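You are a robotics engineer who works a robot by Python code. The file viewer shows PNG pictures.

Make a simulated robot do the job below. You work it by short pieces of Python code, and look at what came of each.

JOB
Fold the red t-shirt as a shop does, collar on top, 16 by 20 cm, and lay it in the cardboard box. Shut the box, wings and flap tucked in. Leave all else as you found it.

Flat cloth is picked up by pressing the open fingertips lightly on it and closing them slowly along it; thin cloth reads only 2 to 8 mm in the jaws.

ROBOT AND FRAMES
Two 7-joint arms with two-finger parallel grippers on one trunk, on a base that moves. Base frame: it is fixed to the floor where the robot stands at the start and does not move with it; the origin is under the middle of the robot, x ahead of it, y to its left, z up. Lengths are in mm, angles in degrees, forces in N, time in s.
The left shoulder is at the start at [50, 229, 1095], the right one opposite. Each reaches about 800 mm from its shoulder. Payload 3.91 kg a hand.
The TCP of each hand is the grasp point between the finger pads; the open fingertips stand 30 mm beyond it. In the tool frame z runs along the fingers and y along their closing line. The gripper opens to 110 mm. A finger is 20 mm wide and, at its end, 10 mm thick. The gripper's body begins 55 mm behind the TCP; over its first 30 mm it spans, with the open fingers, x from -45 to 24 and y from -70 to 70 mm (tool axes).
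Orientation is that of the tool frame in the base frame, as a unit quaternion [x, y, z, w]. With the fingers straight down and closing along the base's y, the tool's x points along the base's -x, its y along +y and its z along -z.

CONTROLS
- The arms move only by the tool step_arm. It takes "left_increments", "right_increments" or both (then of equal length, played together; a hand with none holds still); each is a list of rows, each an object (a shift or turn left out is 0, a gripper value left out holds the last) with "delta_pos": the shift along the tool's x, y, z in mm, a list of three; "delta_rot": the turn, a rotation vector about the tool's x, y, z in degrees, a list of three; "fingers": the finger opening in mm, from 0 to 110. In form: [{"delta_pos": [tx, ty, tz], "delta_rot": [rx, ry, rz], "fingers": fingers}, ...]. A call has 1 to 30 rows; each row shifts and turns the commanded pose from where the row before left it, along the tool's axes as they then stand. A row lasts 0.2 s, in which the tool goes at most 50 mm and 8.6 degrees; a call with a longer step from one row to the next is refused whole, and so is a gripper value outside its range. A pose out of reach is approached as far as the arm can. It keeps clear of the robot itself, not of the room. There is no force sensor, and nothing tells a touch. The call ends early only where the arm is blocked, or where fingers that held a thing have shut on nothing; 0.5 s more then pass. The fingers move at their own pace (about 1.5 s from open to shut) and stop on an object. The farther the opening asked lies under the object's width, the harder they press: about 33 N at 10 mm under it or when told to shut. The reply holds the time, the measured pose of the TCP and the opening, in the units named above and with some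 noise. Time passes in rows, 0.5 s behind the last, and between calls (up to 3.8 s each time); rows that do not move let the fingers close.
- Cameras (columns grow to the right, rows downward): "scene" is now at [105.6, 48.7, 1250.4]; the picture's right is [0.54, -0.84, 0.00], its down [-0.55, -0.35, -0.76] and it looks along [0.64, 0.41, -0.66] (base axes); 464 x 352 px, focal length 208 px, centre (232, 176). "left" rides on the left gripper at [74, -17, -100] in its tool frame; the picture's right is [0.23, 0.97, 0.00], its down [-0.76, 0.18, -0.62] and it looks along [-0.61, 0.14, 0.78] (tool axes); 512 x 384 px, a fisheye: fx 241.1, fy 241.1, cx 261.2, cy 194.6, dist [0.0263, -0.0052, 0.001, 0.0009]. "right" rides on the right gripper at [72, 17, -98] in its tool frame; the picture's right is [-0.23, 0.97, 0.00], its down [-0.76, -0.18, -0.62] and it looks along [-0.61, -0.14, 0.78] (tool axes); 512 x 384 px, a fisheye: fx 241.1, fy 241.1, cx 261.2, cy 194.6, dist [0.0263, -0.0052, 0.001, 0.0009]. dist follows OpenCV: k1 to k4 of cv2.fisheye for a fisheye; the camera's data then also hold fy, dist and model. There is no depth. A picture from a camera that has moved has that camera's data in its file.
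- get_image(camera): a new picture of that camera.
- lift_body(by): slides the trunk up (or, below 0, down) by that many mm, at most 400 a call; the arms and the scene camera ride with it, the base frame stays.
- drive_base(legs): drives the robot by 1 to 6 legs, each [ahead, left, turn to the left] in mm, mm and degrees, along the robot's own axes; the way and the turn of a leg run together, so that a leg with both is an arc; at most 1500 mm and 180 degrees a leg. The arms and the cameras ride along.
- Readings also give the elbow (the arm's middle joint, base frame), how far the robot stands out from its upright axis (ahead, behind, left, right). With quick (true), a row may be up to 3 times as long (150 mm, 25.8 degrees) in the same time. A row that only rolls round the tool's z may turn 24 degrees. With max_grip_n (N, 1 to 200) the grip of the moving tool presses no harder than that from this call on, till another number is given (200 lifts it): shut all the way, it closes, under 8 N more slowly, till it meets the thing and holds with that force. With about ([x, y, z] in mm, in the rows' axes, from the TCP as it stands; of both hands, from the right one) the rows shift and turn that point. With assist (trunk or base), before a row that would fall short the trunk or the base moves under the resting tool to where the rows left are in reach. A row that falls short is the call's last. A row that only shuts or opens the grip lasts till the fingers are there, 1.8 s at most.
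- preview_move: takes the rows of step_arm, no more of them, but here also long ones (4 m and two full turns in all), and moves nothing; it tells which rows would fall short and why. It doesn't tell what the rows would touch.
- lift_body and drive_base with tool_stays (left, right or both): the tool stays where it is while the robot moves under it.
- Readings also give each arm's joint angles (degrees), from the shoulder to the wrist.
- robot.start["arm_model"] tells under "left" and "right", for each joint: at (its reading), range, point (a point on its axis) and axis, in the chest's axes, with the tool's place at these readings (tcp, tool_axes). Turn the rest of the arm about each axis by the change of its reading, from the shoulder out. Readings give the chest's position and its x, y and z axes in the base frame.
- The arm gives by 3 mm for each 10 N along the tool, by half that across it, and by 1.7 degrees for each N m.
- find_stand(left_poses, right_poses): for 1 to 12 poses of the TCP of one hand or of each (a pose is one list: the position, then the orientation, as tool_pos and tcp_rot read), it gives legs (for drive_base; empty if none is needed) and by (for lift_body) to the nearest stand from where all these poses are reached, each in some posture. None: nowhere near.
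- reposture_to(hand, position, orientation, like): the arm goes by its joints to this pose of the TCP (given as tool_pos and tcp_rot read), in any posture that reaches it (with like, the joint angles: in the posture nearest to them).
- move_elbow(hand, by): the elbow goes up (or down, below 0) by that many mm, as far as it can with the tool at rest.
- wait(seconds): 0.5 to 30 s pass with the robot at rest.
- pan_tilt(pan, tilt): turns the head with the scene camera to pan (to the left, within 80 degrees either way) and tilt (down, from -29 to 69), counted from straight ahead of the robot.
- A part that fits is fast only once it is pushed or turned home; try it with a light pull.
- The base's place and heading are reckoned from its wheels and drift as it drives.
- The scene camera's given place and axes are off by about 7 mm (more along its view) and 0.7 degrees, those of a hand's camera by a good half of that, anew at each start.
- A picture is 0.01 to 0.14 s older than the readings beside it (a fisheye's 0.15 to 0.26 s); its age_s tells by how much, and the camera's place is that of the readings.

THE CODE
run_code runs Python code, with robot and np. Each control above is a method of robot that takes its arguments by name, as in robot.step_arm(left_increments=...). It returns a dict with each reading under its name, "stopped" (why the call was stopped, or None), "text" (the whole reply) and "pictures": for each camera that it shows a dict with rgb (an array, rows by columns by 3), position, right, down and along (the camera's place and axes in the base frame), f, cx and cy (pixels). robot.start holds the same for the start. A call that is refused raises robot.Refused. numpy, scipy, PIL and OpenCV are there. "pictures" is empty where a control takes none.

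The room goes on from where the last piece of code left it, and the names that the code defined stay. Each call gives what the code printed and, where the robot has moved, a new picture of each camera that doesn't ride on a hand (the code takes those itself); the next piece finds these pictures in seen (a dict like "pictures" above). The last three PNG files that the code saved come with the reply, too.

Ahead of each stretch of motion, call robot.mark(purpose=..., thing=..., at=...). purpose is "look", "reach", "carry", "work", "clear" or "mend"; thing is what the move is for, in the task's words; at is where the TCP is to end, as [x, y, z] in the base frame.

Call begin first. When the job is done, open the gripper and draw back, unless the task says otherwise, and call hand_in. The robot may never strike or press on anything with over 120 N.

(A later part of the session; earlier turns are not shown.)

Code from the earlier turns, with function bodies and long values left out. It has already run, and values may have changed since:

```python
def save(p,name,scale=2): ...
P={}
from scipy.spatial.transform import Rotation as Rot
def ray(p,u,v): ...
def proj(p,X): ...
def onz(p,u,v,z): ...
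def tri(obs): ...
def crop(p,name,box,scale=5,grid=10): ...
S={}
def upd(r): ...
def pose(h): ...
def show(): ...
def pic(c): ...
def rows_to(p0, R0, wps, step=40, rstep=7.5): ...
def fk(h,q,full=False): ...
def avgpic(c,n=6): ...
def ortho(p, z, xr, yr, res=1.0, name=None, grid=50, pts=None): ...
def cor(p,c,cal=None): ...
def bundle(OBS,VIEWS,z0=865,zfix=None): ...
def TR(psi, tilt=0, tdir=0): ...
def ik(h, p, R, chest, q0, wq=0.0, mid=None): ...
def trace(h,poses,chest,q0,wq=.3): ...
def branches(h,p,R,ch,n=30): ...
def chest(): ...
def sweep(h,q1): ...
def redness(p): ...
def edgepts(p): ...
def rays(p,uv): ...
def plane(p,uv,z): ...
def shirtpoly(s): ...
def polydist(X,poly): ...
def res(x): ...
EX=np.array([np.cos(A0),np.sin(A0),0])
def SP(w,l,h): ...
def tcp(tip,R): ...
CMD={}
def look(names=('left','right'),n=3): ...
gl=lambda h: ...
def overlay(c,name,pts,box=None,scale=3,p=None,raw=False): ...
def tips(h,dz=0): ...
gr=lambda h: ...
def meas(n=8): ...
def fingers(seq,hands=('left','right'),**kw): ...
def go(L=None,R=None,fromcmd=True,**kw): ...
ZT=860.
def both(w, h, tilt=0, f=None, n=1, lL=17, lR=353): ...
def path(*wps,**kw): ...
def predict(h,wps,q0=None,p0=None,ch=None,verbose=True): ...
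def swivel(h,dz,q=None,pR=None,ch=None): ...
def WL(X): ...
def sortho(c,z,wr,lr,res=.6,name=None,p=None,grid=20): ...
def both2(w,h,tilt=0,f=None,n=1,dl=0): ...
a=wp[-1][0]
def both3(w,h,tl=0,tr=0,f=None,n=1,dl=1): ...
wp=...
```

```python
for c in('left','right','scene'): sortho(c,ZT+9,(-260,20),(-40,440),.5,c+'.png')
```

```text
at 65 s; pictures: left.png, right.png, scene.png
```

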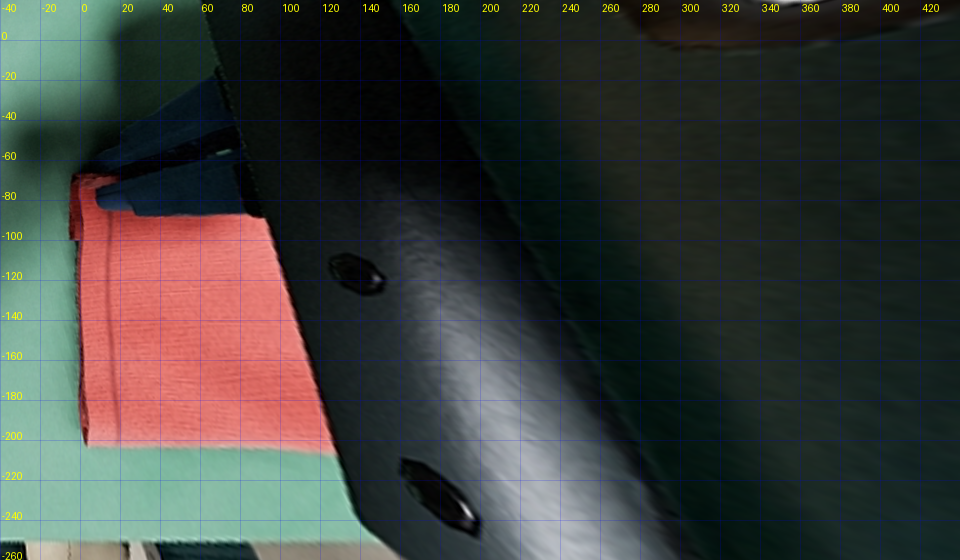

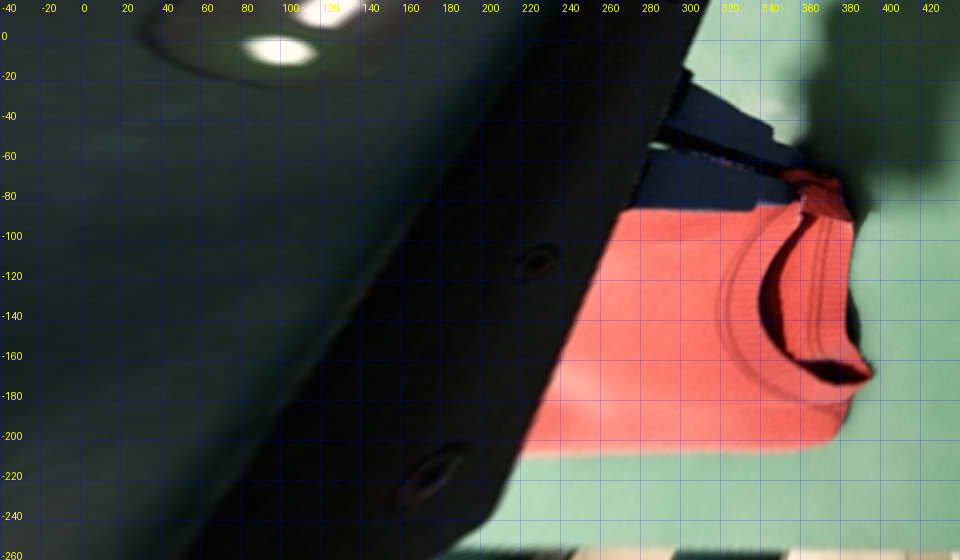

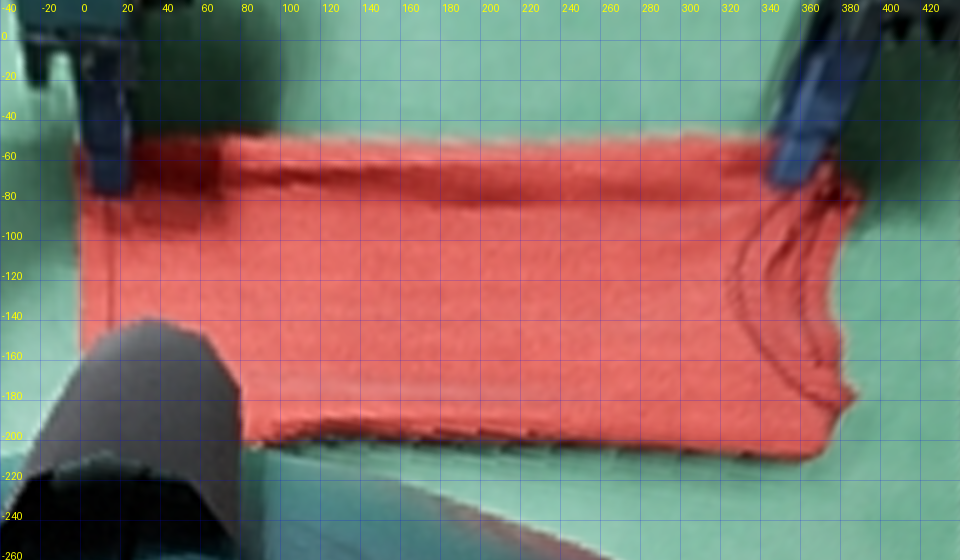

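```python
def mid(wc,l,h,f=None,n=1,half=57,tl=6,tr=10):
    a=TR(-3.5,tl,-3.5);b=TR(176.5,tr,176.5)
    return (tcp(SP(wc+half,l,h),a),a,f,n),(tcp(SP(wc-half,l,h),b),b,f,n)
a=TR(66,0,0);b=TR(240,0,0)
mL=(tcp(SP(-65,70,85),a),a);mR=(tcp(SP(-100,300,85),b),b)
for ch in [(135,45,1262,-14),(140,50,1262,-18),(140,50,1200,-16),(150,30,1262,-12)]:
    print(ch)
    for i,(h,m) in enumerate((('left',mL),('right',mR))):
        q=predict(h,[m],verbose=False);c0=chest()
        for s in np.linspace(0,1,6): q=ik(h,m[0],m[1],c0+(np.array(ch)-c0)*s,q)[0]
        predict(h,[m,mid(-127,187,50)[i],mid(-127,187,0)[i],mid(-127,187,260)[i]],q0=q,p0=m,ch=ch)
```

```text
(135, 45, 1262, -14)
l [597.   9. 975.] [ 83.  26. -99.  94.  83. -79. -30.] err 0.0 marg 36 elb [ 544.  299. 1224.]
l [ 588. -108.  940.] [  79.    2.  -99.   65.   89.  -79. -106.] err 0.0 marg 25 elb [ 532.  174. 1198.]
l [ 588. -108.  890.] [  74.   -0. -101.   59.   87.  -74. -109.] err 0.0 marg 23 elb [ 522.  164. 1171.]
l [ 588. -108. 1150.] [  98.    4.  -87.   70.  102.  -97. -103.] err 0.0 marg 18 elb [ 538.  181. 1305.]
r [ 548. -219.  975.] [  93.   36. -111.   98.   89.  -70.  -12.] err 0.0 marg 36 elb [ 343. -414. 1267.]
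r [ 466. -100.  940.] [  84.   27. -111.  119.   63.  -71.   89.] err 0.0 marg 25 elb [ 374. -376. 1226.]
r [ 466. -100.  890.] [  79.   25. -115.  114.   56.  -67.   89.] err 0.0 marg 30 elb [ 374. -368. 1197.]
r [ 466. -100. 1150.] [107.  30. -91. 123.  96. -87.  82.] err 0.0 marg 21 elb [ 353. -388. 1341.]
(140, 50, 1262, -18)
l [597.   9. 975.] [ 83.  31. -99.  99.  82. -79. -27.] err 0.0 marg 36 elb [ 563.  301. 1226.]
l [ 588. -108.  940.] [  79.    7.  -99.   71.   89.  -78. -102.] err 0.0 marg 30 elb [ 553.  178. 1200.]
l [ 588. -108.  890.] [  74.    5. -101.   65.   86.  -74. -104.] err 0.0 marg 28 elb [ 544.  169. 1173.]
l [ 588. -108. 1150.] [ 98.   9. -87.  75. 103. -97. -98.] err 0.0 marg 18 elb [ 559.  186. 1306.]
r [ 548. -219.  975.] [  92.   31. -110.   95.   90.  -71.  -15.] err 0.0 marg 37 elb [ 334. -405. 1265.]
r [ 466. -100.  940.] [  84.   23. -111.  117.   64.  -71.   86.] err 0.0 marg 27 elb [ 360. -373. 1227.]
r [ 466. -100.  890.] [  79.   21. -115.  112.   58.  -67.   86.] err 0.0 marg 32 elb [ 361. -364. 1197.]
r [ 466. -100. 1150.] [106.  27. -91. 121.  96. -86.  80.] err 0.0 marg 23 elb [ 340. -384. 1343.]
(140, 50, 1200, -16)
l [597.   9. 975.] [ 89.  29. -95.  99.  88. -85. -28.] err 0.0 marg 30 elb [ 558.  306. 1192.]
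l [ 588. -108.  940.] [  84.    6.  -95.   73.   92.  -84. -101.] err 0.0 marg 29 elb [ 551.  184. 1166.]
l [ 588. -108.  890.] [  79.    5.  -97.   69.   89.  -80. -103.] err 0.0 marg 28 elb [ 546.  179. 1140.]
l [ 588. -108. 1150.] [ 103.    4.  -83.   68.  105. -103. -101.] err 0.0 marg 12 elb [ 543.  177. 1272.]
r [ 548. -219.  975.] [  99.   36. -108.   99.   95.  -76.  -14.] err 0.0 marg 39 elb [ 330. -415. 1234.]
r [ 466. -100.  940.] [  95.   26. -110.  123.   74.  -72.   87.] err 0.0 marg 21 elb [ 367. -377. 1218.]
r [ 466. -100.  890.] [  89.   24. -114.  119.   66.  -69.   89.] err 0.0 marg 25 elb [ 373. -371. 1188.]
r [ 466. -100. 1150.] [116.  29. -90. 118. 107. -88.  77.] err 0.0 marg 26 elb [ 330. -381. 1325.]
(150, 30, 1262, -12)
l [597.   9. 975.] [ 83.  26. -99.  97.  82. -79. -29.] err 0.0 marg 36 elb [ 550.  300. 1225.]
l [ 588. -108.  940.] [  79.    3.  -99.   70.   89.  -78. -104.] err 0.0 marg 26 elb [ 543.  176. 1198.]
l [ 588. -108.  890.] [  74.    1. -102.   65.   86.  -74. -106.] err 0.0 marg 24 elb [ 534.  167. 1172.]
l [ 588. -108. 1150.] [  98.    4.  -87.   74.  102.  -97. -100.] err 0.0 marg 18 elb [ 548.  184. 1306.]
r [ 548. -219.  975.] [  93.   39. -112.  104.   88.  -70.   -7.] err 0.0 marg 35 elb [ 363. -432. 1269.]
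r [ 466. -100.  940.] [  83.   27. -111.  122.   60.  -74.   94.] err 0.0 marg 22 elb [ 402. -383. 1219.]
r [ 466. -100.  890.] [  77.   25. -115.  117.   54.  -70.   94.] err 0.0 marg 27 elb [ 401. -375. 1190.]
r [ 466. -100. 1150.] [106.  30. -89. 127.  96. -89.  88.] err 0.0 marg 17 elb [ 385. -395. 1337.]
at 65 s; pictures: none, as the robot has not moved
```

```python
wp=[both3(-64,14,-15,-22,f=16,n=2),both3(-57,18,-12,-21,f=26,n=2),both3(-45,38,-5,-14,f=30,n=3)]
wp.append(((mL[0],mL[1],52,4),(mR[0],mR[1],52,4)))
robot.mark(purpose='clear',thing='red t-shirt',at=mL[0].round().tolist())
path(*wp)
look(('scene','left','right'))
for c in('left','right','scene'): sortho(c,ZT+10,(-260,20),(-40,440),.5,c+'.png')
```

```text
left at [595.5   8.  975. ] err [-1.2 -0.8  0. ] rot [0.4 0.2 0.1] grip 52.2 q [83.0, 12.0, -98.0, 81.0, 85.0, -80.0, -40.0] elb [494.0, 284.0, 1221.0]
right at [ 547.9 -218.9  975. ] err [ 0.1 -0.3  0. ] rot [-0.3 -0.   0. ] grip 52.2 q [94.0, 48.0, -113.0, 105.0, 87.0, -70.0, -7.0] elb [363.0, -432.0, 1268.0]
at 68 s; pictures: scene, left.png, right.png, scene.png
```

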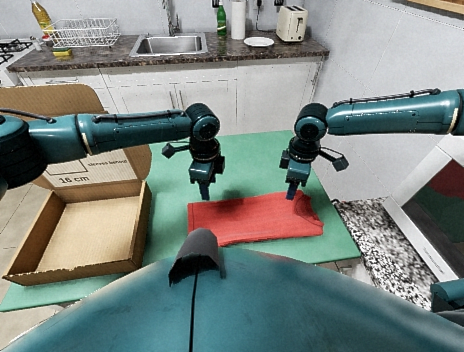

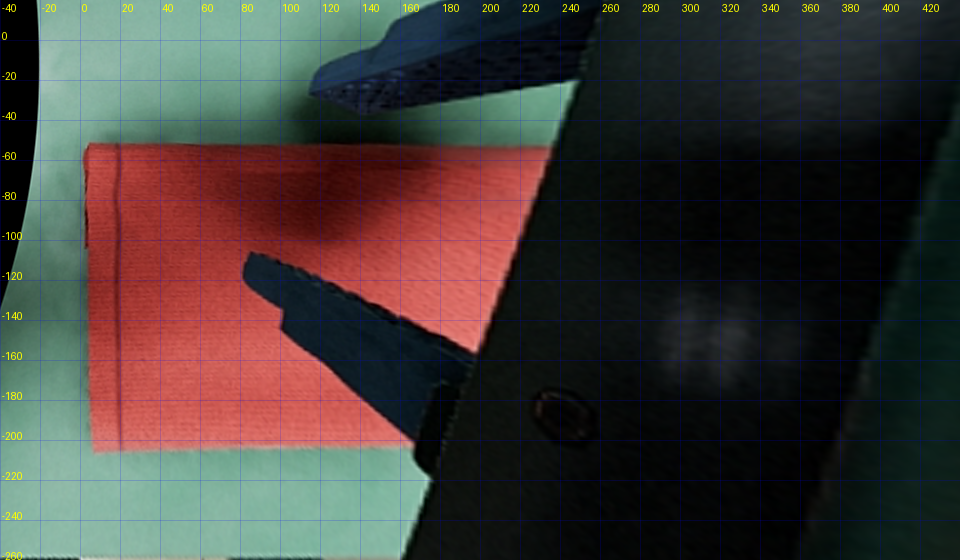

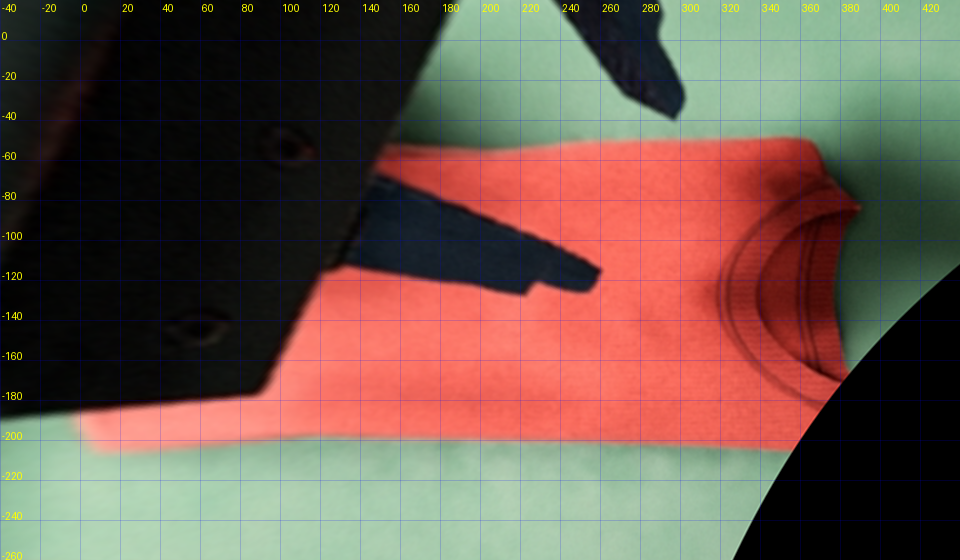

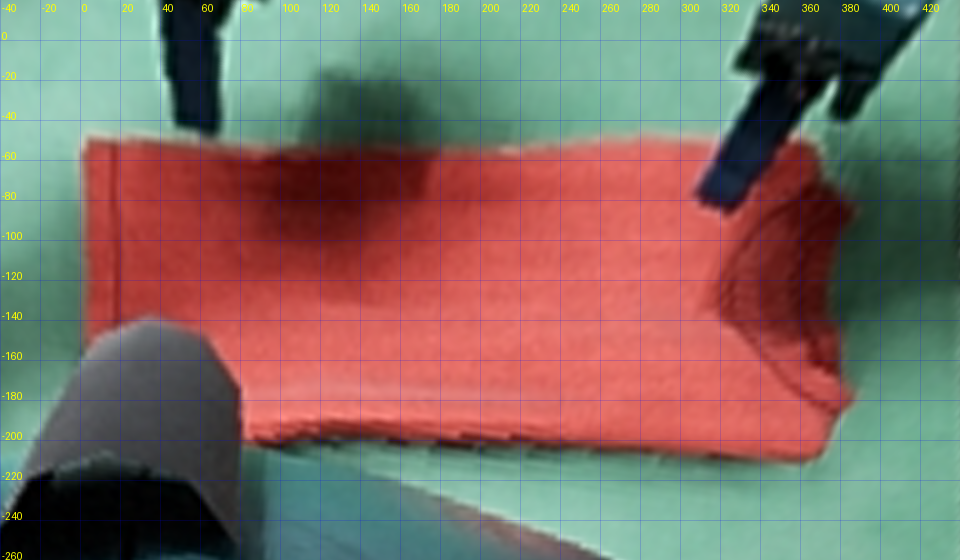

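```python
LM=184
robot.mark(purpose='reach',thing='red t-shirt',at=mid(-127,LM,0,half=54)[0][0].round().tolist())
upd(robot.drive_base(legs=[[26,10,-7.5]],tool_stays='both'));show()
CMD['left']=pose('left');CMD['right']=pose('right')
a=TR(25,4,-3.5);b=TR(200,7,176.5)
wp=[((tcp(SP(-55,135,75),a),a,52),(tcp(SP(-175,235,75),b),b,52)),mid(-127,LM,35,half=55,tl=7,tr=10,n=4)]
path(*wp,preview=True)
predict('left',[w[0] for w in wp]);predict('right',[w[1] for w in wp])
```

```text
left [595.0, 7.4, 974.8] [0.839, 0.544, 0.001, 0.0] 52.2 [83.5, 22.7, -99.3, 94.9, 82.8, -78.9, -29.4] elb [548.1, 297.1, 1225.9]
right [545.4, -220.0, 975.2] [-0.498, 0.867, -0.002, -0.002] 52.2 [93.7, 40.9, -112.7, 104.3, 87.5, -69.9, -7.6] elb [357.2, -427.9, 1270.0]
t 69.6 chest [147.9, 39.8, 1262.3] base [150.2, 43.6, -11.3]
10 rows: every row is in reach
l [605. -57. 965.] [ 82.  10. -99.  78.  88. -80. -76.] err 0.0 marg 33 elb [ 548.  228. 1216.]
l [ 586. -105.  925.] [  77.   -0. -100.   65.   89.  -78. -106.] err 0.0 marg 23 elb [ 533.  175. 1189.]
r [ 473. -149.  965.] [  90.   38. -113.  124.   69.  -70.   60.] err 0.0 marg 20 elb [ 368. -418. 1256.]
r [468. -98. 925.] [  81.   28. -112.  121.   58.  -73.   93.] err 0.0 marg 23 elb [ 398. -377. 1210.]
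at 70 s; pictures: scene
```

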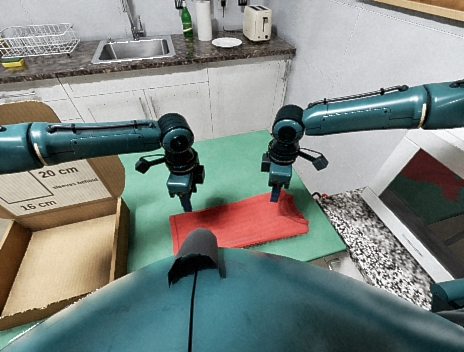

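```python
path(*wp)
look(('scene','left','right'))
```

```text
left at [ 586.3 -105.2  924.8] err [-0.2 -0.4  0. ] rot [ 0.2  0.2 -0.1] grip 52.2 q [76.0, -0.0, -99.0, 65.0, 88.0, -78.0, -107.0] elb [533.0, 174.0, 1187.0]
right at [468.4 -97.2 924.2] err [ 0.6  0.3 -0.3] rot [ 0.1 -0.1 -0.1] grip 52.2 q [79.0, 29.0, -111.0, 121.0, 58.0, -74.0, 92.0] elb [396.0, -379.0, 1204.0]
at 72 s; pictures: scene, scene.png, left.png, right.png
```

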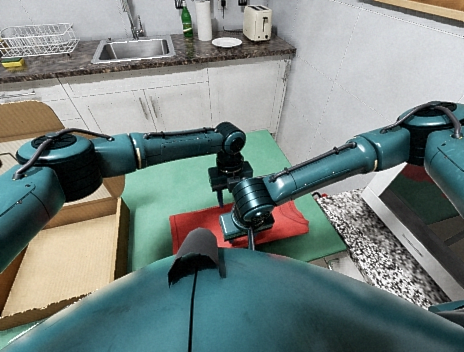

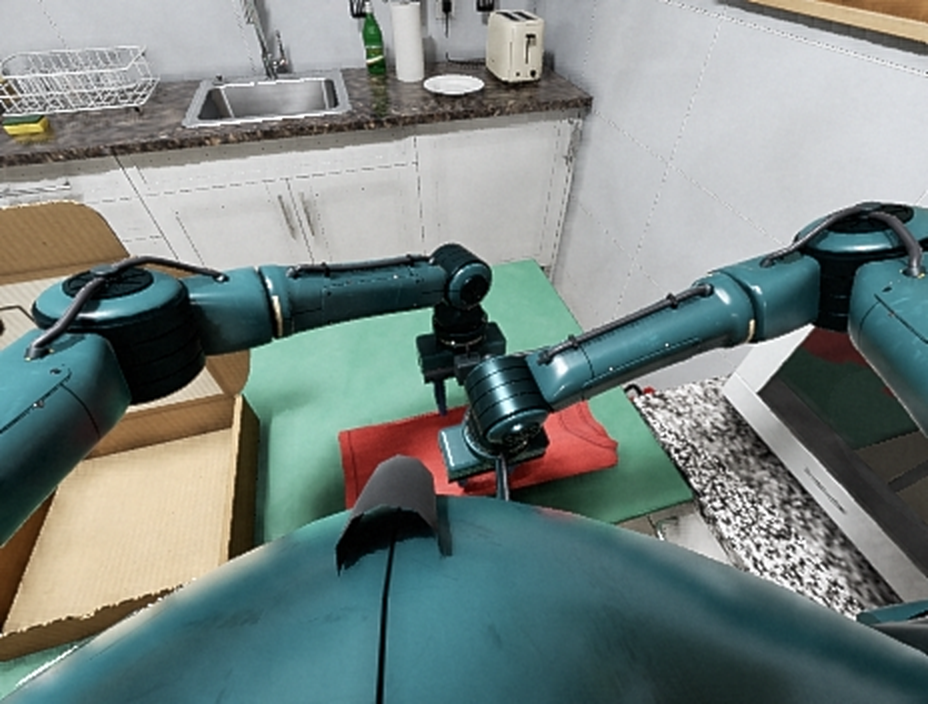

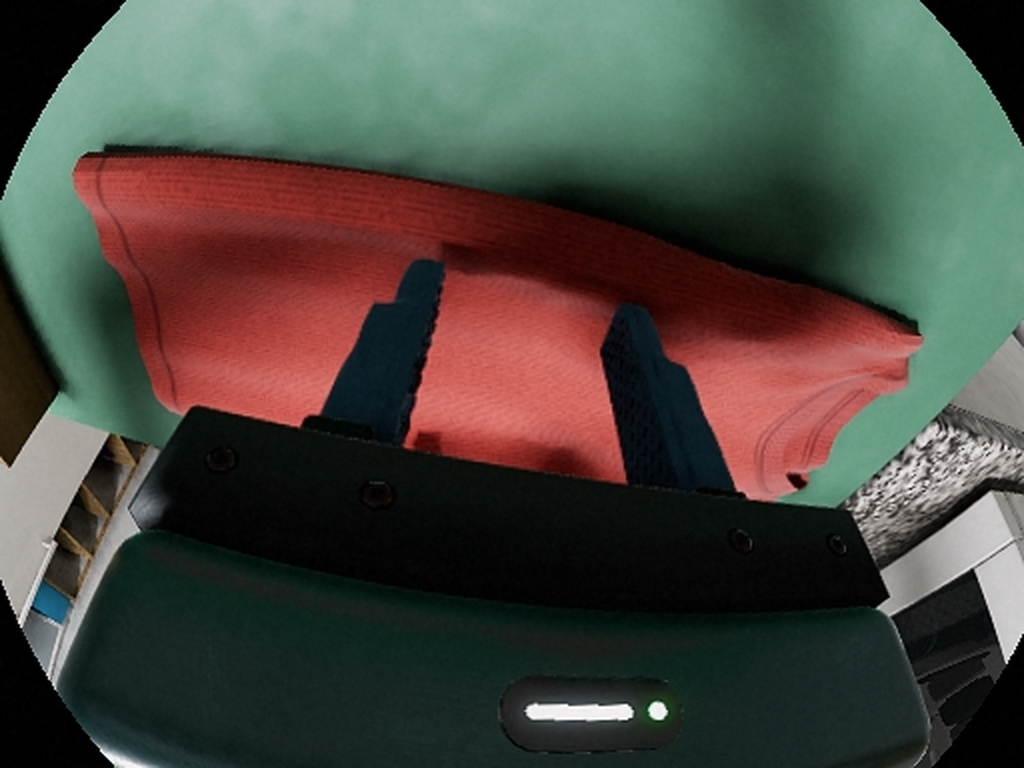

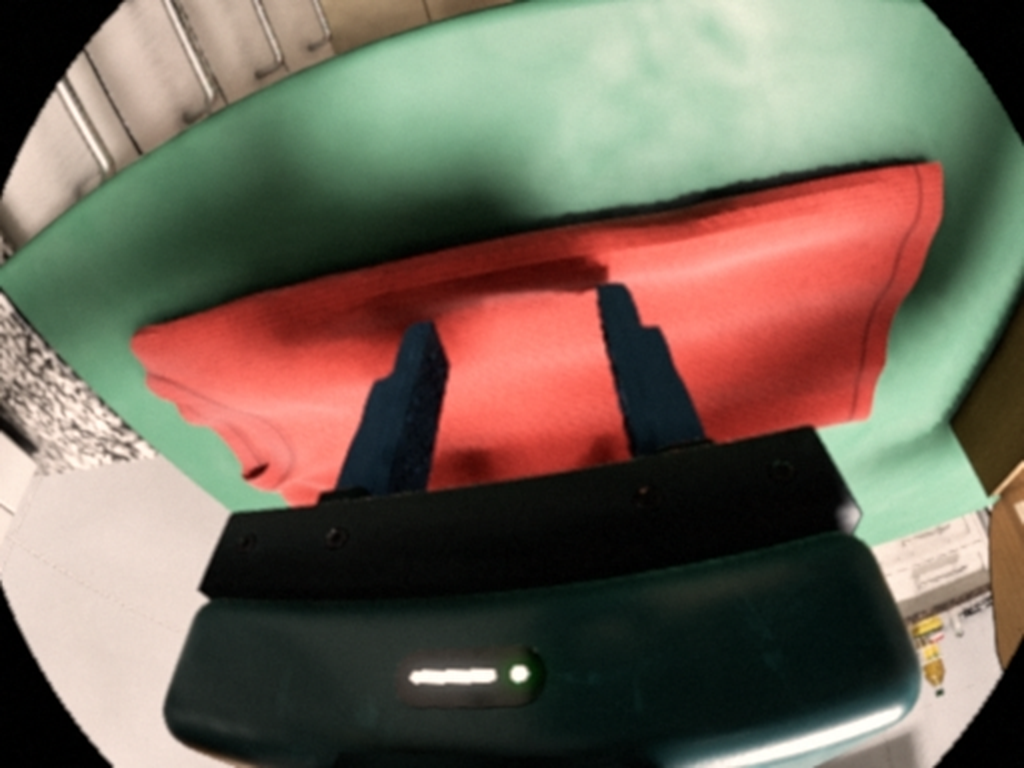

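```python
km=dict(half=55,tl=6,tr=8)
wp=[mid(-127,LM,12,n=3,**km),mid(-127,LM,2,n=3,**km)]
path(*wp)
look()
```

```text
left at [ 585.8 -105.3  895.2] err [-0.1 -0.5  3.4] rot [-0.1  0.2  0.1] grip 52.1 q [74.0, -1.0, -100.0, 62.0, 86.0, -76.0, -107.0] elb [527.0, 170.0, 1171.0]
right at [469.2 -97.7 895.3] err [ 0.4 -0.1  3.6] rot [ 0.1 -0.4 -0.2] grip 52.1 q [77.0, 28.0, -113.0, 117.0, 57.0, -70.0, 91.0] elb [397.0, -373.0, 1190.0]
at 74 s; pictures: scene, left.png, right.png
```

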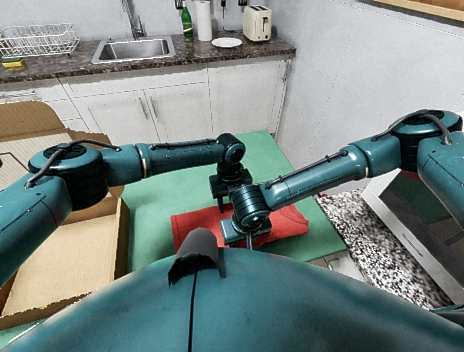

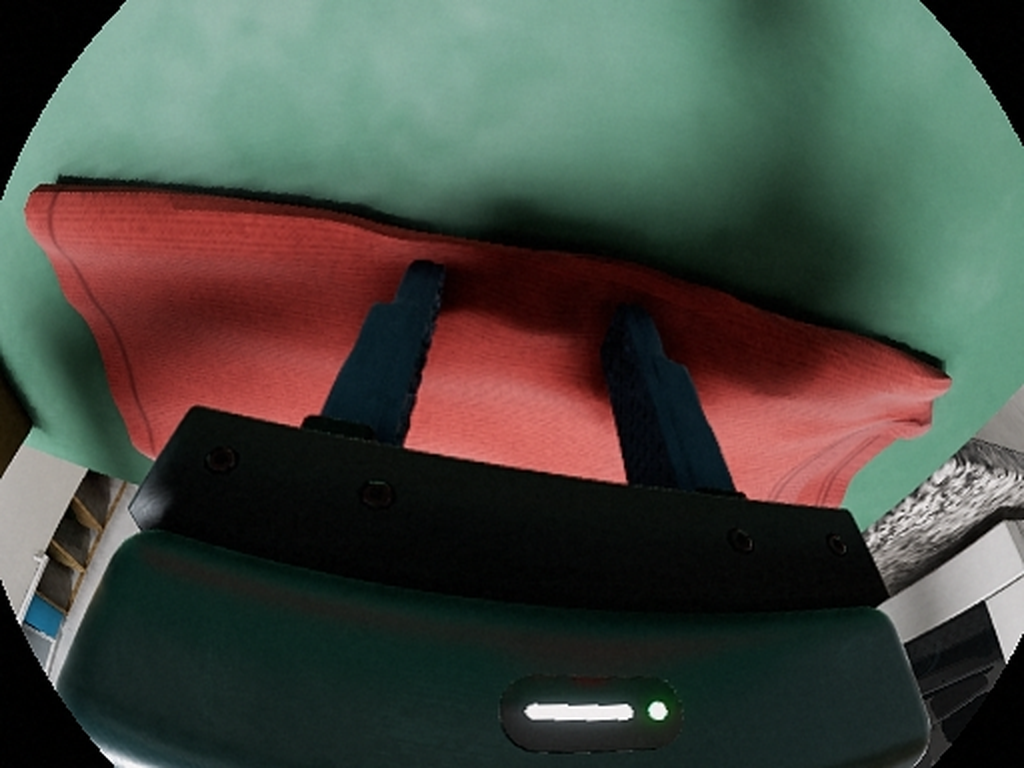

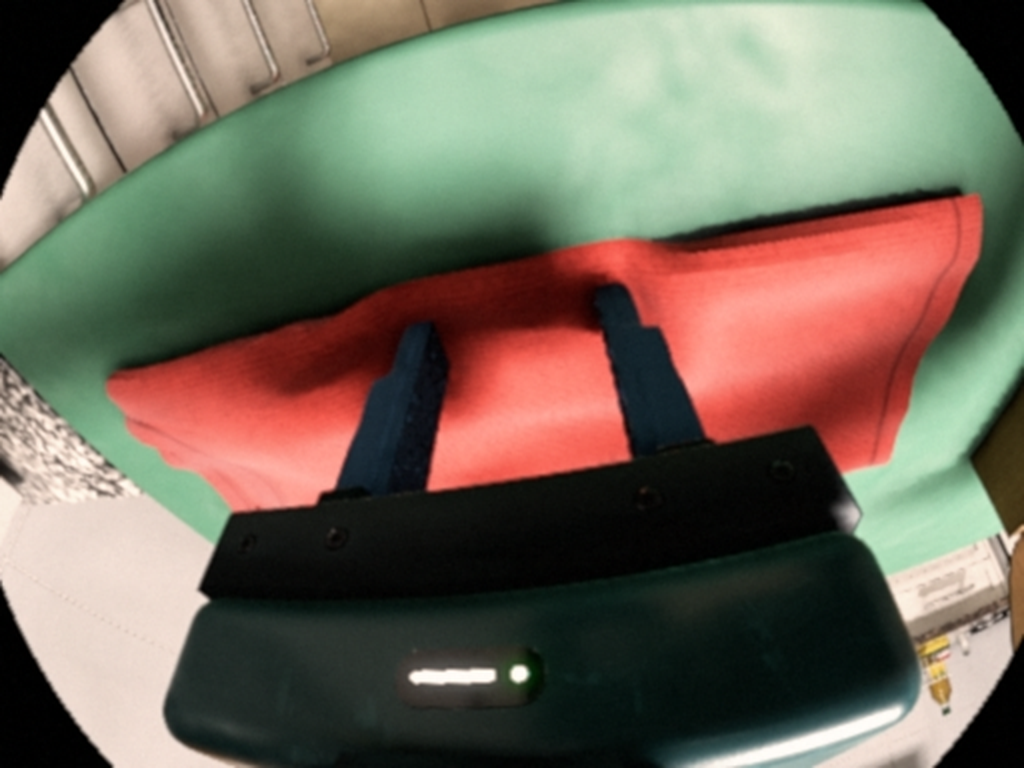

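```python
wp=[mid(-127,LM,2+(0.06 if i%2 else 0)-0.0,f=f,**km) for i,f in enumerate([48,44,40,36,32,28,24,20,16,12],1)]+[mid(-127,LM,2.1,f=0,n=1,**km)]
robot.mark(purpose='work',thing='red t-shirt',at=wp[-1][0][0].round().tolist())
path(*wp);print(S['t'])
look()
```

```text
left at [ 585.5 -105.2  895.9] err [-0.4 -0.4  4. ] rot [-0.2 -0.1  0.1] grip 7.3 q [74.0, -1.0, -100.0, 63.0, 85.0, -76.0, -107.0] elb [527.0, 171.0, 1170.0]
right at [469.1 -97.1 895.4] err [0.3 0.5 3.6] rot [ 0.2 -0.   0.2] grip 7.7 q [77.0, 28.0, -112.0, 117.0, 57.0, -70.0, 90.0] elb [396.0, -374.0, 1190.0]
87.5
at 87 s; pictures: scene, left.png, right.png
```

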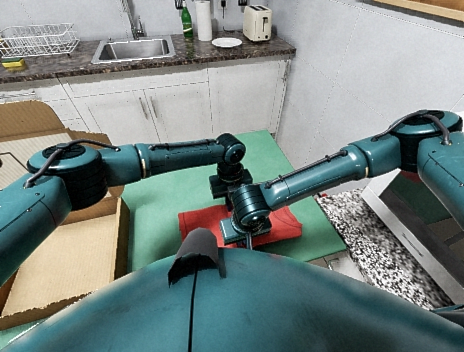

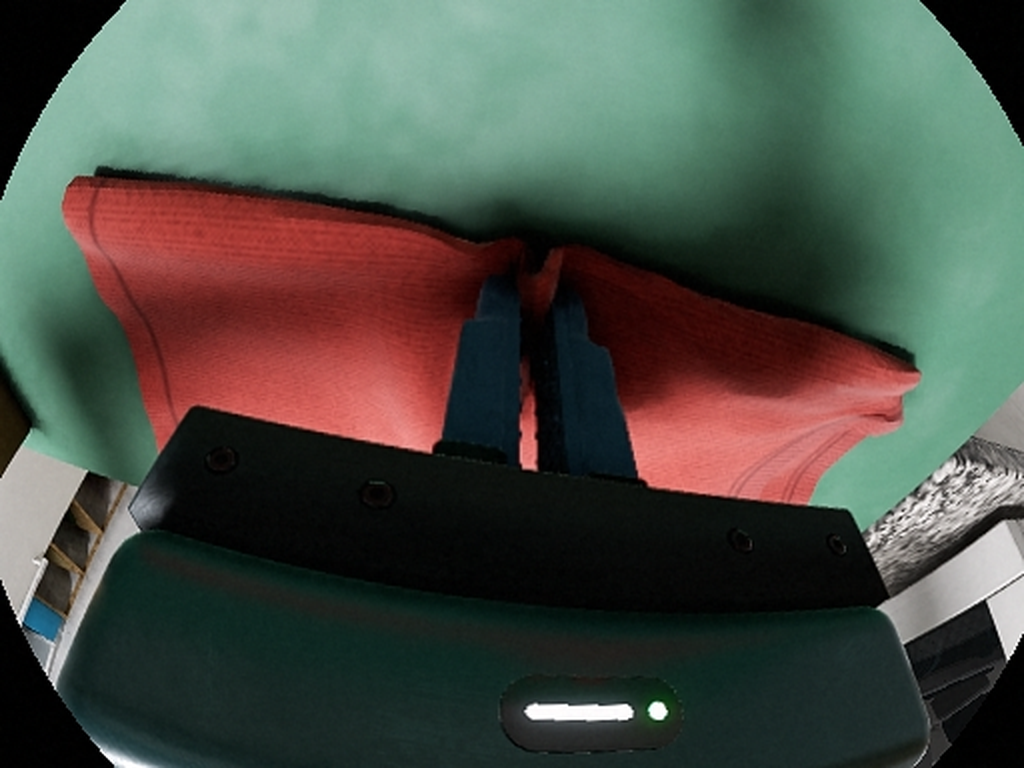

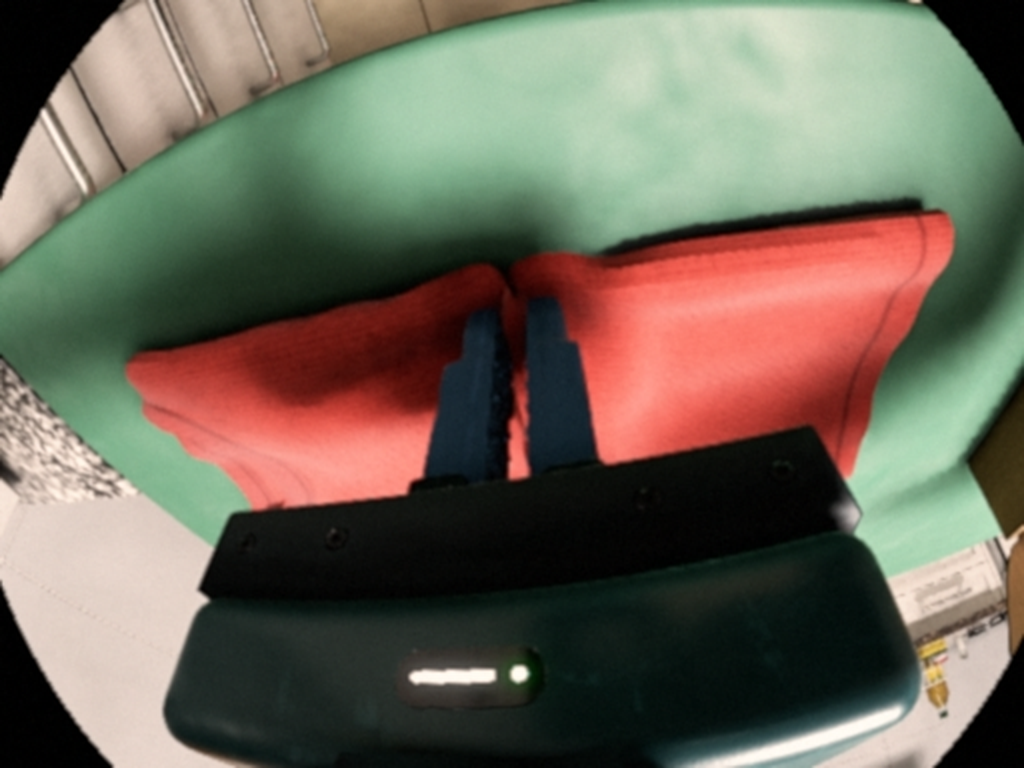

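```python
wp=[mid(-127,LM,20,n=2,**km),mid(-127,LM,120,n=6,**km),mid(-127,LM,215,n=7,**km)]
predict('left',[w[0] for w in wp]);predict('right',[w[1] for w in wp])
robot.mark(purpose='work',thing='red t-shirt',at=wp[-1][0][0].round().tolist())
path(*wp)
look(('scene','left','right'))
```

```text
l [ 586. -105.  910.] [  75.   -1. -100.   64.   86.  -77. -106.] err 0.0 marg 22 elb [ 530.  174. 1178.]
l [ 586. -105. 1010.] [  84.    2.  -94.   72.   92.  -86. -102.] err 0.0 marg 25 elb [ 543.  186. 1230.]
l [ 586. -105. 1105.] [  93.    3.  -88.   73.   98.  -94. -101.] err 0.0 marg 21 elb [ 544.  188. 1278.]
r [469. -98. 910.] [  79.   28. -111.  118.   59.  -72.   90.] err 0.0 marg 26 elb [ 396. -376. 1198.]
r [ 469.  -98. 1010.] [  89.   31. -103.  126.   74.  -80.   90.] err 0.0 marg 18 elb [ 395. -387. 1254.]
r [ 469.  -98. 1105.] [100.  32. -93. 127.  90. -87.  87.] err 0.0 marg 17 elb [ 388. -391. 1306.]
left at [ 586.5 -105.1 1105.3] err [ 0.6 -0.3  0.5] rot [-0.1 -0.   0.1] grip 7.1 q [94.0, 3.0, -89.0, 73.0, 99.0, -93.0, -101.0] elb [545.0, 188.0, 1282.0]
right at [ 469.2  -97.9 1104.1] err [ 0.4 -0.3 -0.6] rot [ 0.   0.2 -0.2] grip 7.6 q [100.0, 32.0, -93.0, 127.0, 90.0, -86.0, 88.0] elb [389.0, -391.0, 1307.0]
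at 92 s; pictures: scene, scene.png, left.png, right.png
```

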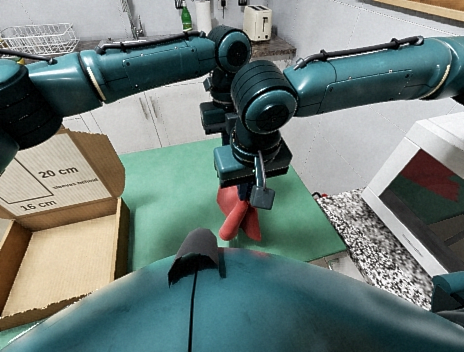

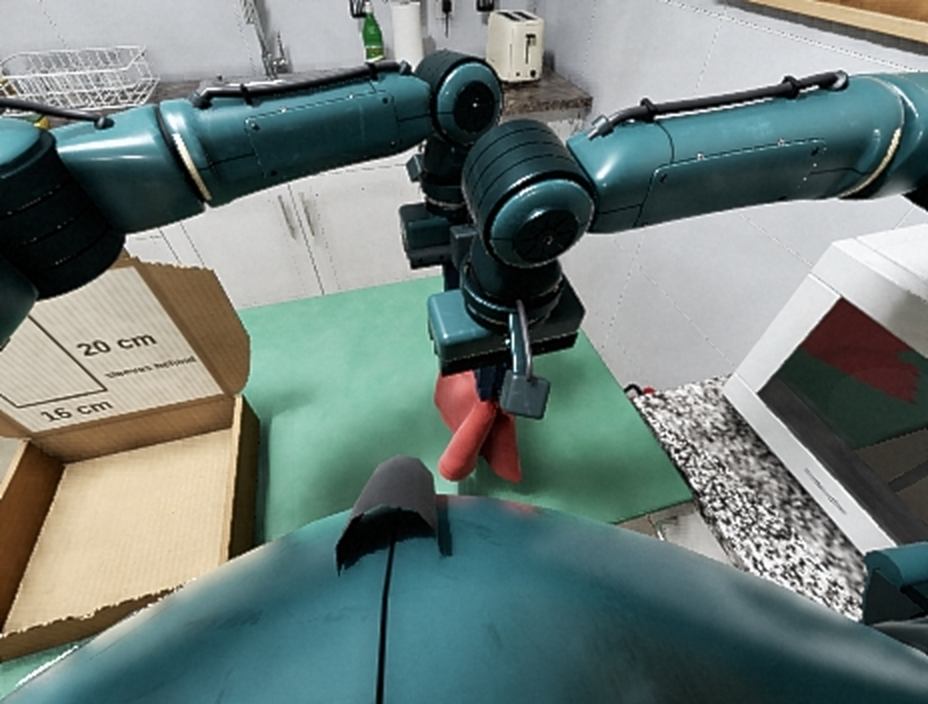

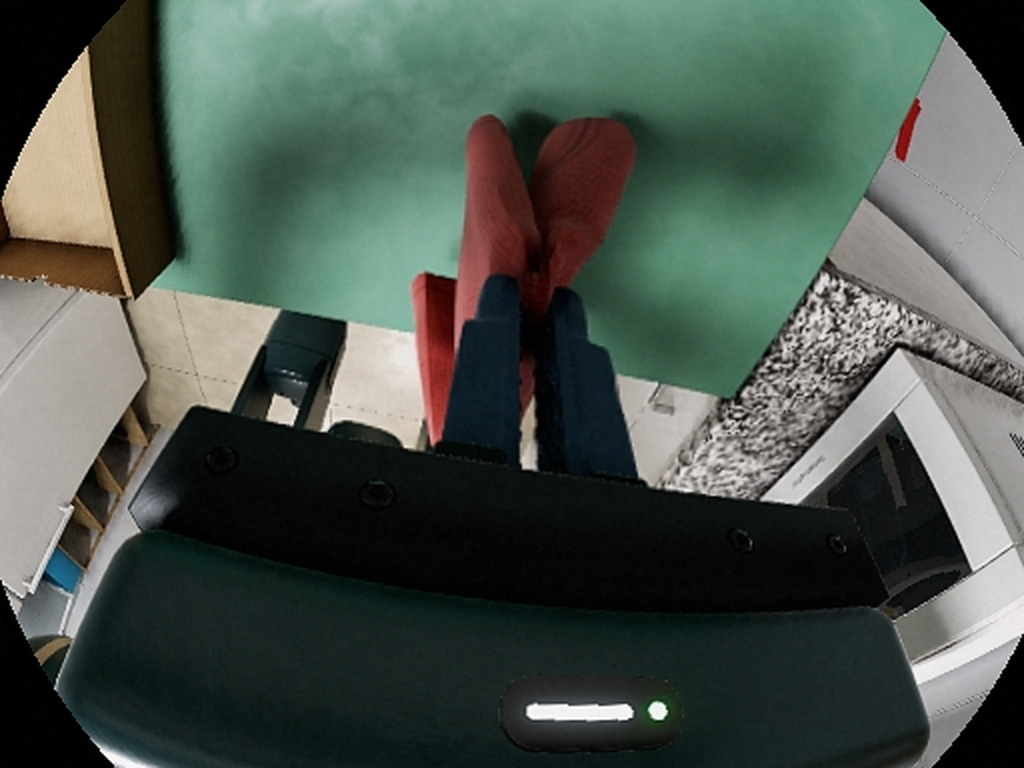

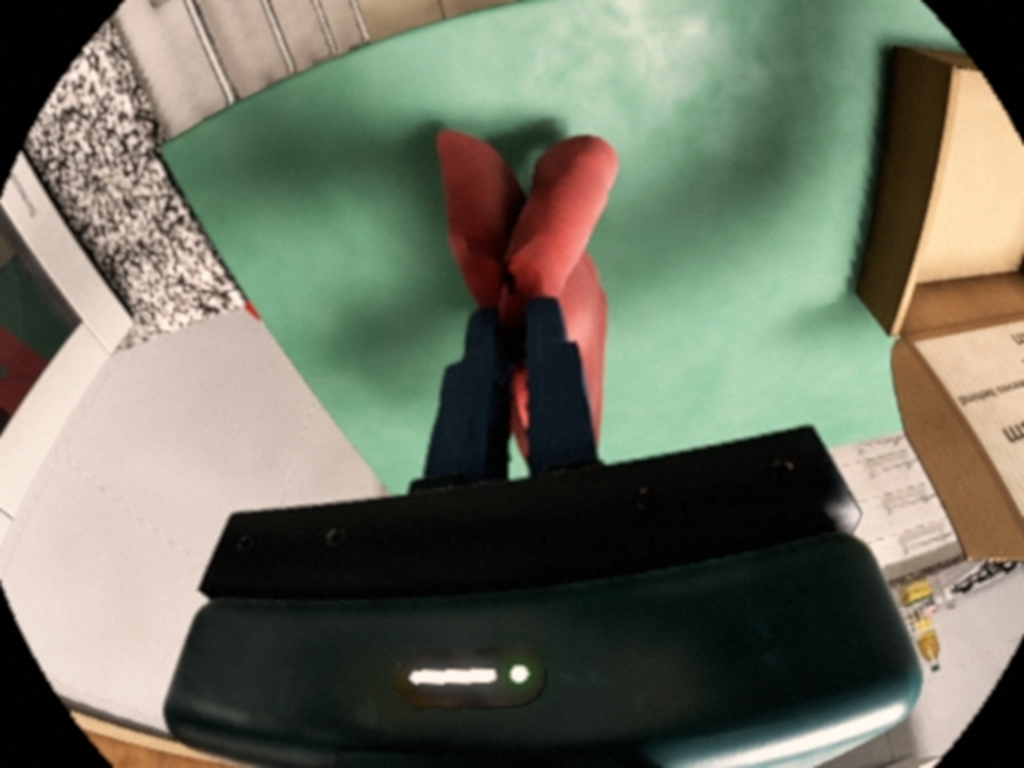

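```python
def bright(p,g=.6):
    q=dict(p);q['rgb']=(255*(p['rgb']/255.)**g).astype(np.uint8);return q
crop(bright(avgpic('scene',8)),'a.png',(200,170,285,255),10)
crop(bright(avgpic('left',6)),'b.png',(190,40,340,230),5)
crop(bright(avgpic('right',6)),'c.png',(200,50,330,240),5)
P5=dict(P)
```

```text
at 92 s; pictures: a.png, b.png, c.png
```

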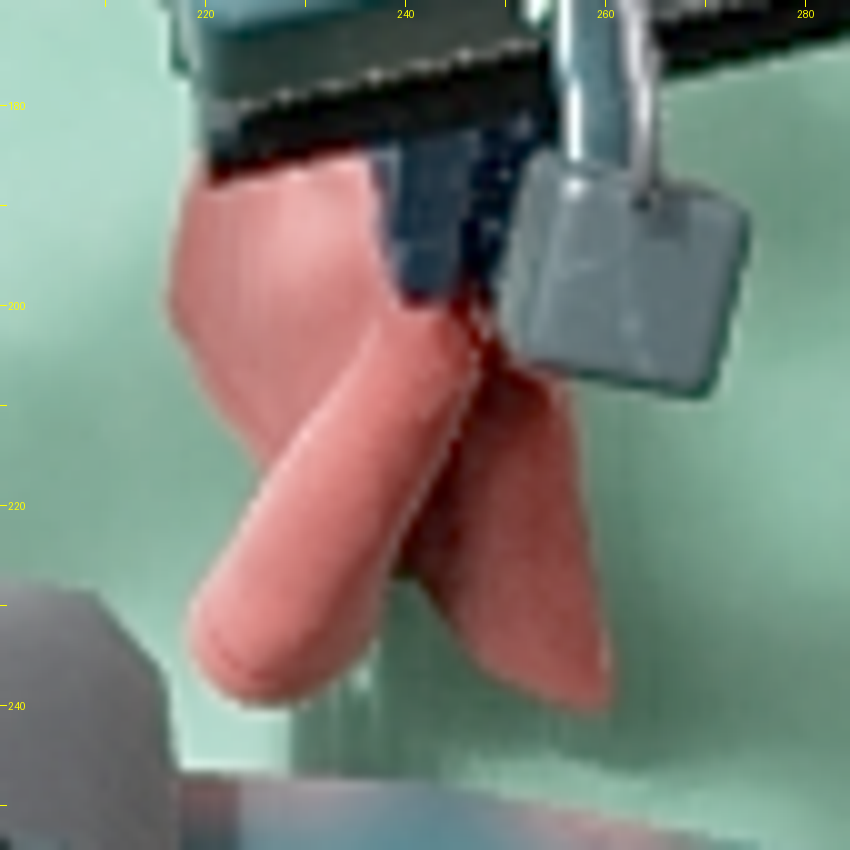

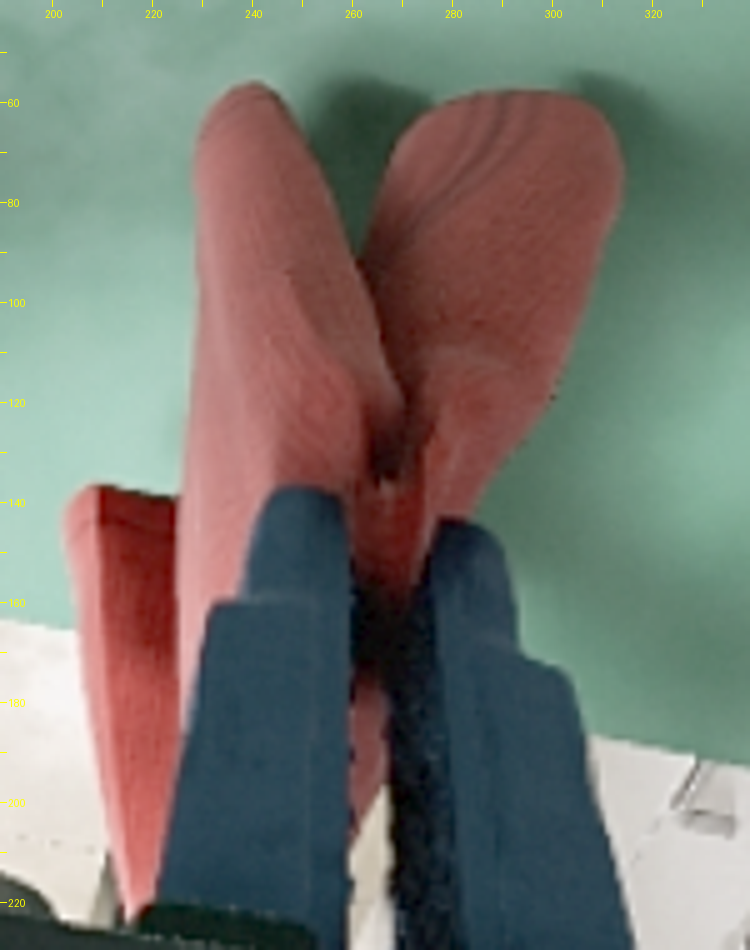

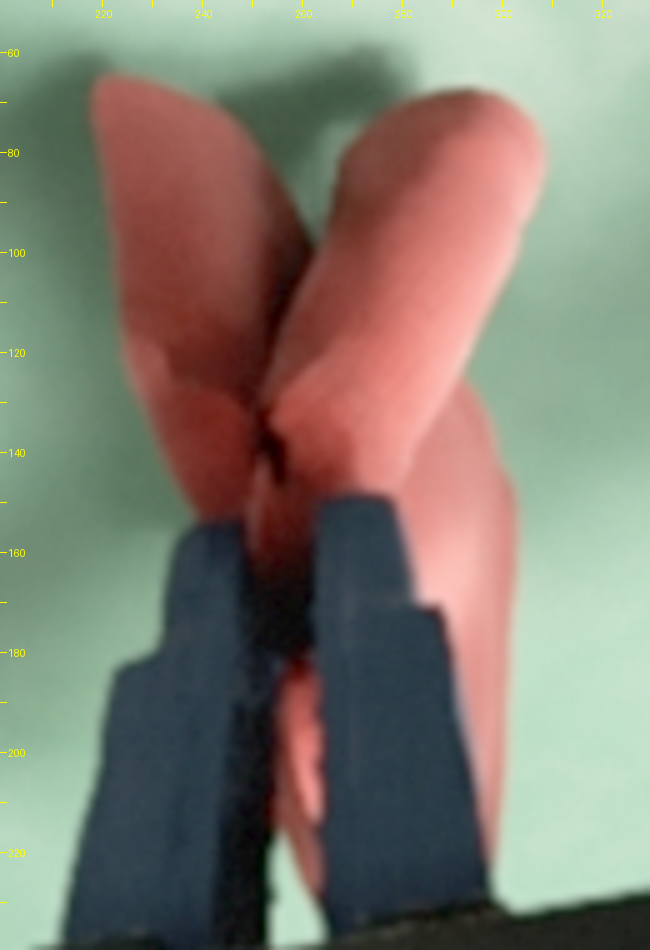

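```python
s5=cor(P5['scene'],'scene');r5=cor(P5['right'],'right');l5=cor(P5['left'],'left')
p,R=pose('right')
# camera cube extent from the scene picture
for uv in[(251,206),(271,209),(274,191),(254,185)]:
    o,d=ray(s5,*uv);c=p+R.apply([85,20,-115]);X=o+d*((c-o)@d);print('cube',R.inv().apply(X-p).round())
crop(P5['right'],'a.png',(410,10,512,300),4);crop(P5['scene'],'b.png',(0,110,150,340),4);crop(P5['left'],'c.png',(0,10,110,170),5)
def lay(l,h,f=None,n=1,wc=-138,half=55,tl=-9,tr=14,lean=0):
    Rl=Rot.from_rotvec(-EX*np.radians(lean))
    a=Rl*TR(-3.5,tl,-3.5);b=Rl*TR(176.5,tr,176.5)
    return (tcp(SP(wc+half,l,h),a),a,f,n),(tcp(SP(wc-half,l,h),b),b,f,n)
print(lay(0,0,lean=20)[0][1].apply([0,0,-1]))
for ch in [(162,270,1262,-11.3),(165,290,1262,-6),(165,300,1262,-3.5)]:
    print(ch)
    for i,h in enumerate(('left','right')):
        st=mid(-127,LM-(ch[1]-40),215,**km)[i]
        predict(h,[st,lay(-130,190,lean=8)[i],lay(-230,110,lean=15)[i],lay(-320,22,lean=15)[i]],p0=st[:2],ch=ch)
```

```text
cube [  88.   34. -110.]
cube [  98.   14. -112.]
cube [  82.    6. -123.]
cube [  68.   25. -123.]
[-0.13551992  0.34672932  0.92812345]
(162, 270, 1262, -11.3)
l [ 600.  125. 1105.] [  94.    3.  -89.   73.   99.  -93. -101.] err 0.0 marg 22 elb [ 559.  418. 1281.]
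l [ 587.  214. 1079.] [ 93.  26. -92. 109.  83. -80. -88.] err 0.0 marg 35 elb [ 561.  542. 1275.]
l [593. 317. 999.] [ 83.  49. -98. 120.  72. -65. -97.] err 0.0 marg 24 elb [ 511.  659. 1231.]
l [598. 407. 911.] [  73.   61. -104.  115.   66.  -51. -110.] err 0.0 marg 29 elb [ 462.  711. 1210.]
r [ 483.  132. 1105.] [100.  32. -93. 127.  90. -86.  87.] err 0.0 marg 17 elb [ 402. -162. 1307.]
r [ 474.  221. 1079.] [100.   8. -98. 120.  84. -91. 104.] err 0.0 marg 24 elb [ 462.  -45. 1313.]
r [481. 324. 998.] [  91.  -18. -106.   95.   80.  -91.  104.] err 0.0 marg 5 elb [ 472.   89. 1264.]
r [486. 414. 910.] [  48.  -23.  -91.   65.   33. -106.   82.] err 74.1 marg 0 elb [ 395.  132. 1075.]
(165, 290, 1262, -6)
l [ 601.  145. 1105.] [  94.   -5.  -89.   66.   99.  -94. -105.] err 0.0 marg 18 elb [ 538.  432. 1282.]
l [ 587.  214. 1079.] [ 93.  15. -93. 101.  83. -80. -90.] err 0.0 marg 35 elb [ 548.  542. 1276.]
l [593. 317. 999.] [ 83.  38. -98. 114.  73. -65. -97.] err 0.0 marg 30 elb [ 511.  659. 1229.]
l [598. 407. 911.] [  75.   50. -104.  111.   67.  -53. -109.] err 0.0 marg 33 elb [ 465.  717. 1201.]
r [ 484.  152. 1105.] [100.  38. -93. 132.  90. -87.  91.] err 0.0 marg 12 elb [ 423. -145. 1306.]
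r [ 474.  221. 1079.] [100.  16. -98. 127.  83. -92. 107.] err 0.0 marg 17 elb [ 481.  -43. 1311.]
r [481. 324. 998.] [  91.   -9. -107.  103.   79.  -92.  109.] err 0.0 marg 14 elb [ 499.   93. 1262.]
r [486. 414. 910.] [  67.  -23. -105.   75.   60.  -96.   99.] err 3.7 marg 0 elb [ 458.  169. 1150.]
(165, 300, 1262, -3.5)
l [ 602.  155. 1105.] [  94.   -9.  -89.   63.   99.  -94. -108.] err 0.0 marg 14 elb [ 526.  439. 1282.]
l [ 587.  214. 1079.] [ 93.  10. -93.  97.  84. -79. -92.] err 0.0 marg 33 elb [ 539.  542. 1277.]
l [593. 317. 999.] [ 83.  32. -98. 110.  74. -65. -98.] err 0.0 marg 34 elb [ 508.  659. 1228.]
l [598. 407. 911.] [  75.   45. -104.  109.   68.  -53. -109.] err 0.0 marg 35 elb [ 464.  718. 1197.]
r [ 485.  162. 1105.] [100.  41. -93. 134.  90. -87.  92.] err 0.0 marg 10 elb [ 431. -136. 1305.]
r [ 474.  221. 1079.] [100.  21. -98. 131.  83. -92. 108.] err 0.0 marg 13 elb [ 487.  -42. 1310.]
r [481. 324. 998.] [  91.   -5. -107.  107.   79.  -93.  111.] err 0.0 marg 18 elb [ 510.   95. 1261.]
r [486. 414. 910.] [  79.  -23. -114.   79.   73.  -87.  106.] err 0.0 marg 0 elb [ 481.  188. 1200.]
at 92 s; pictures: a.png, b.png, c.png
```

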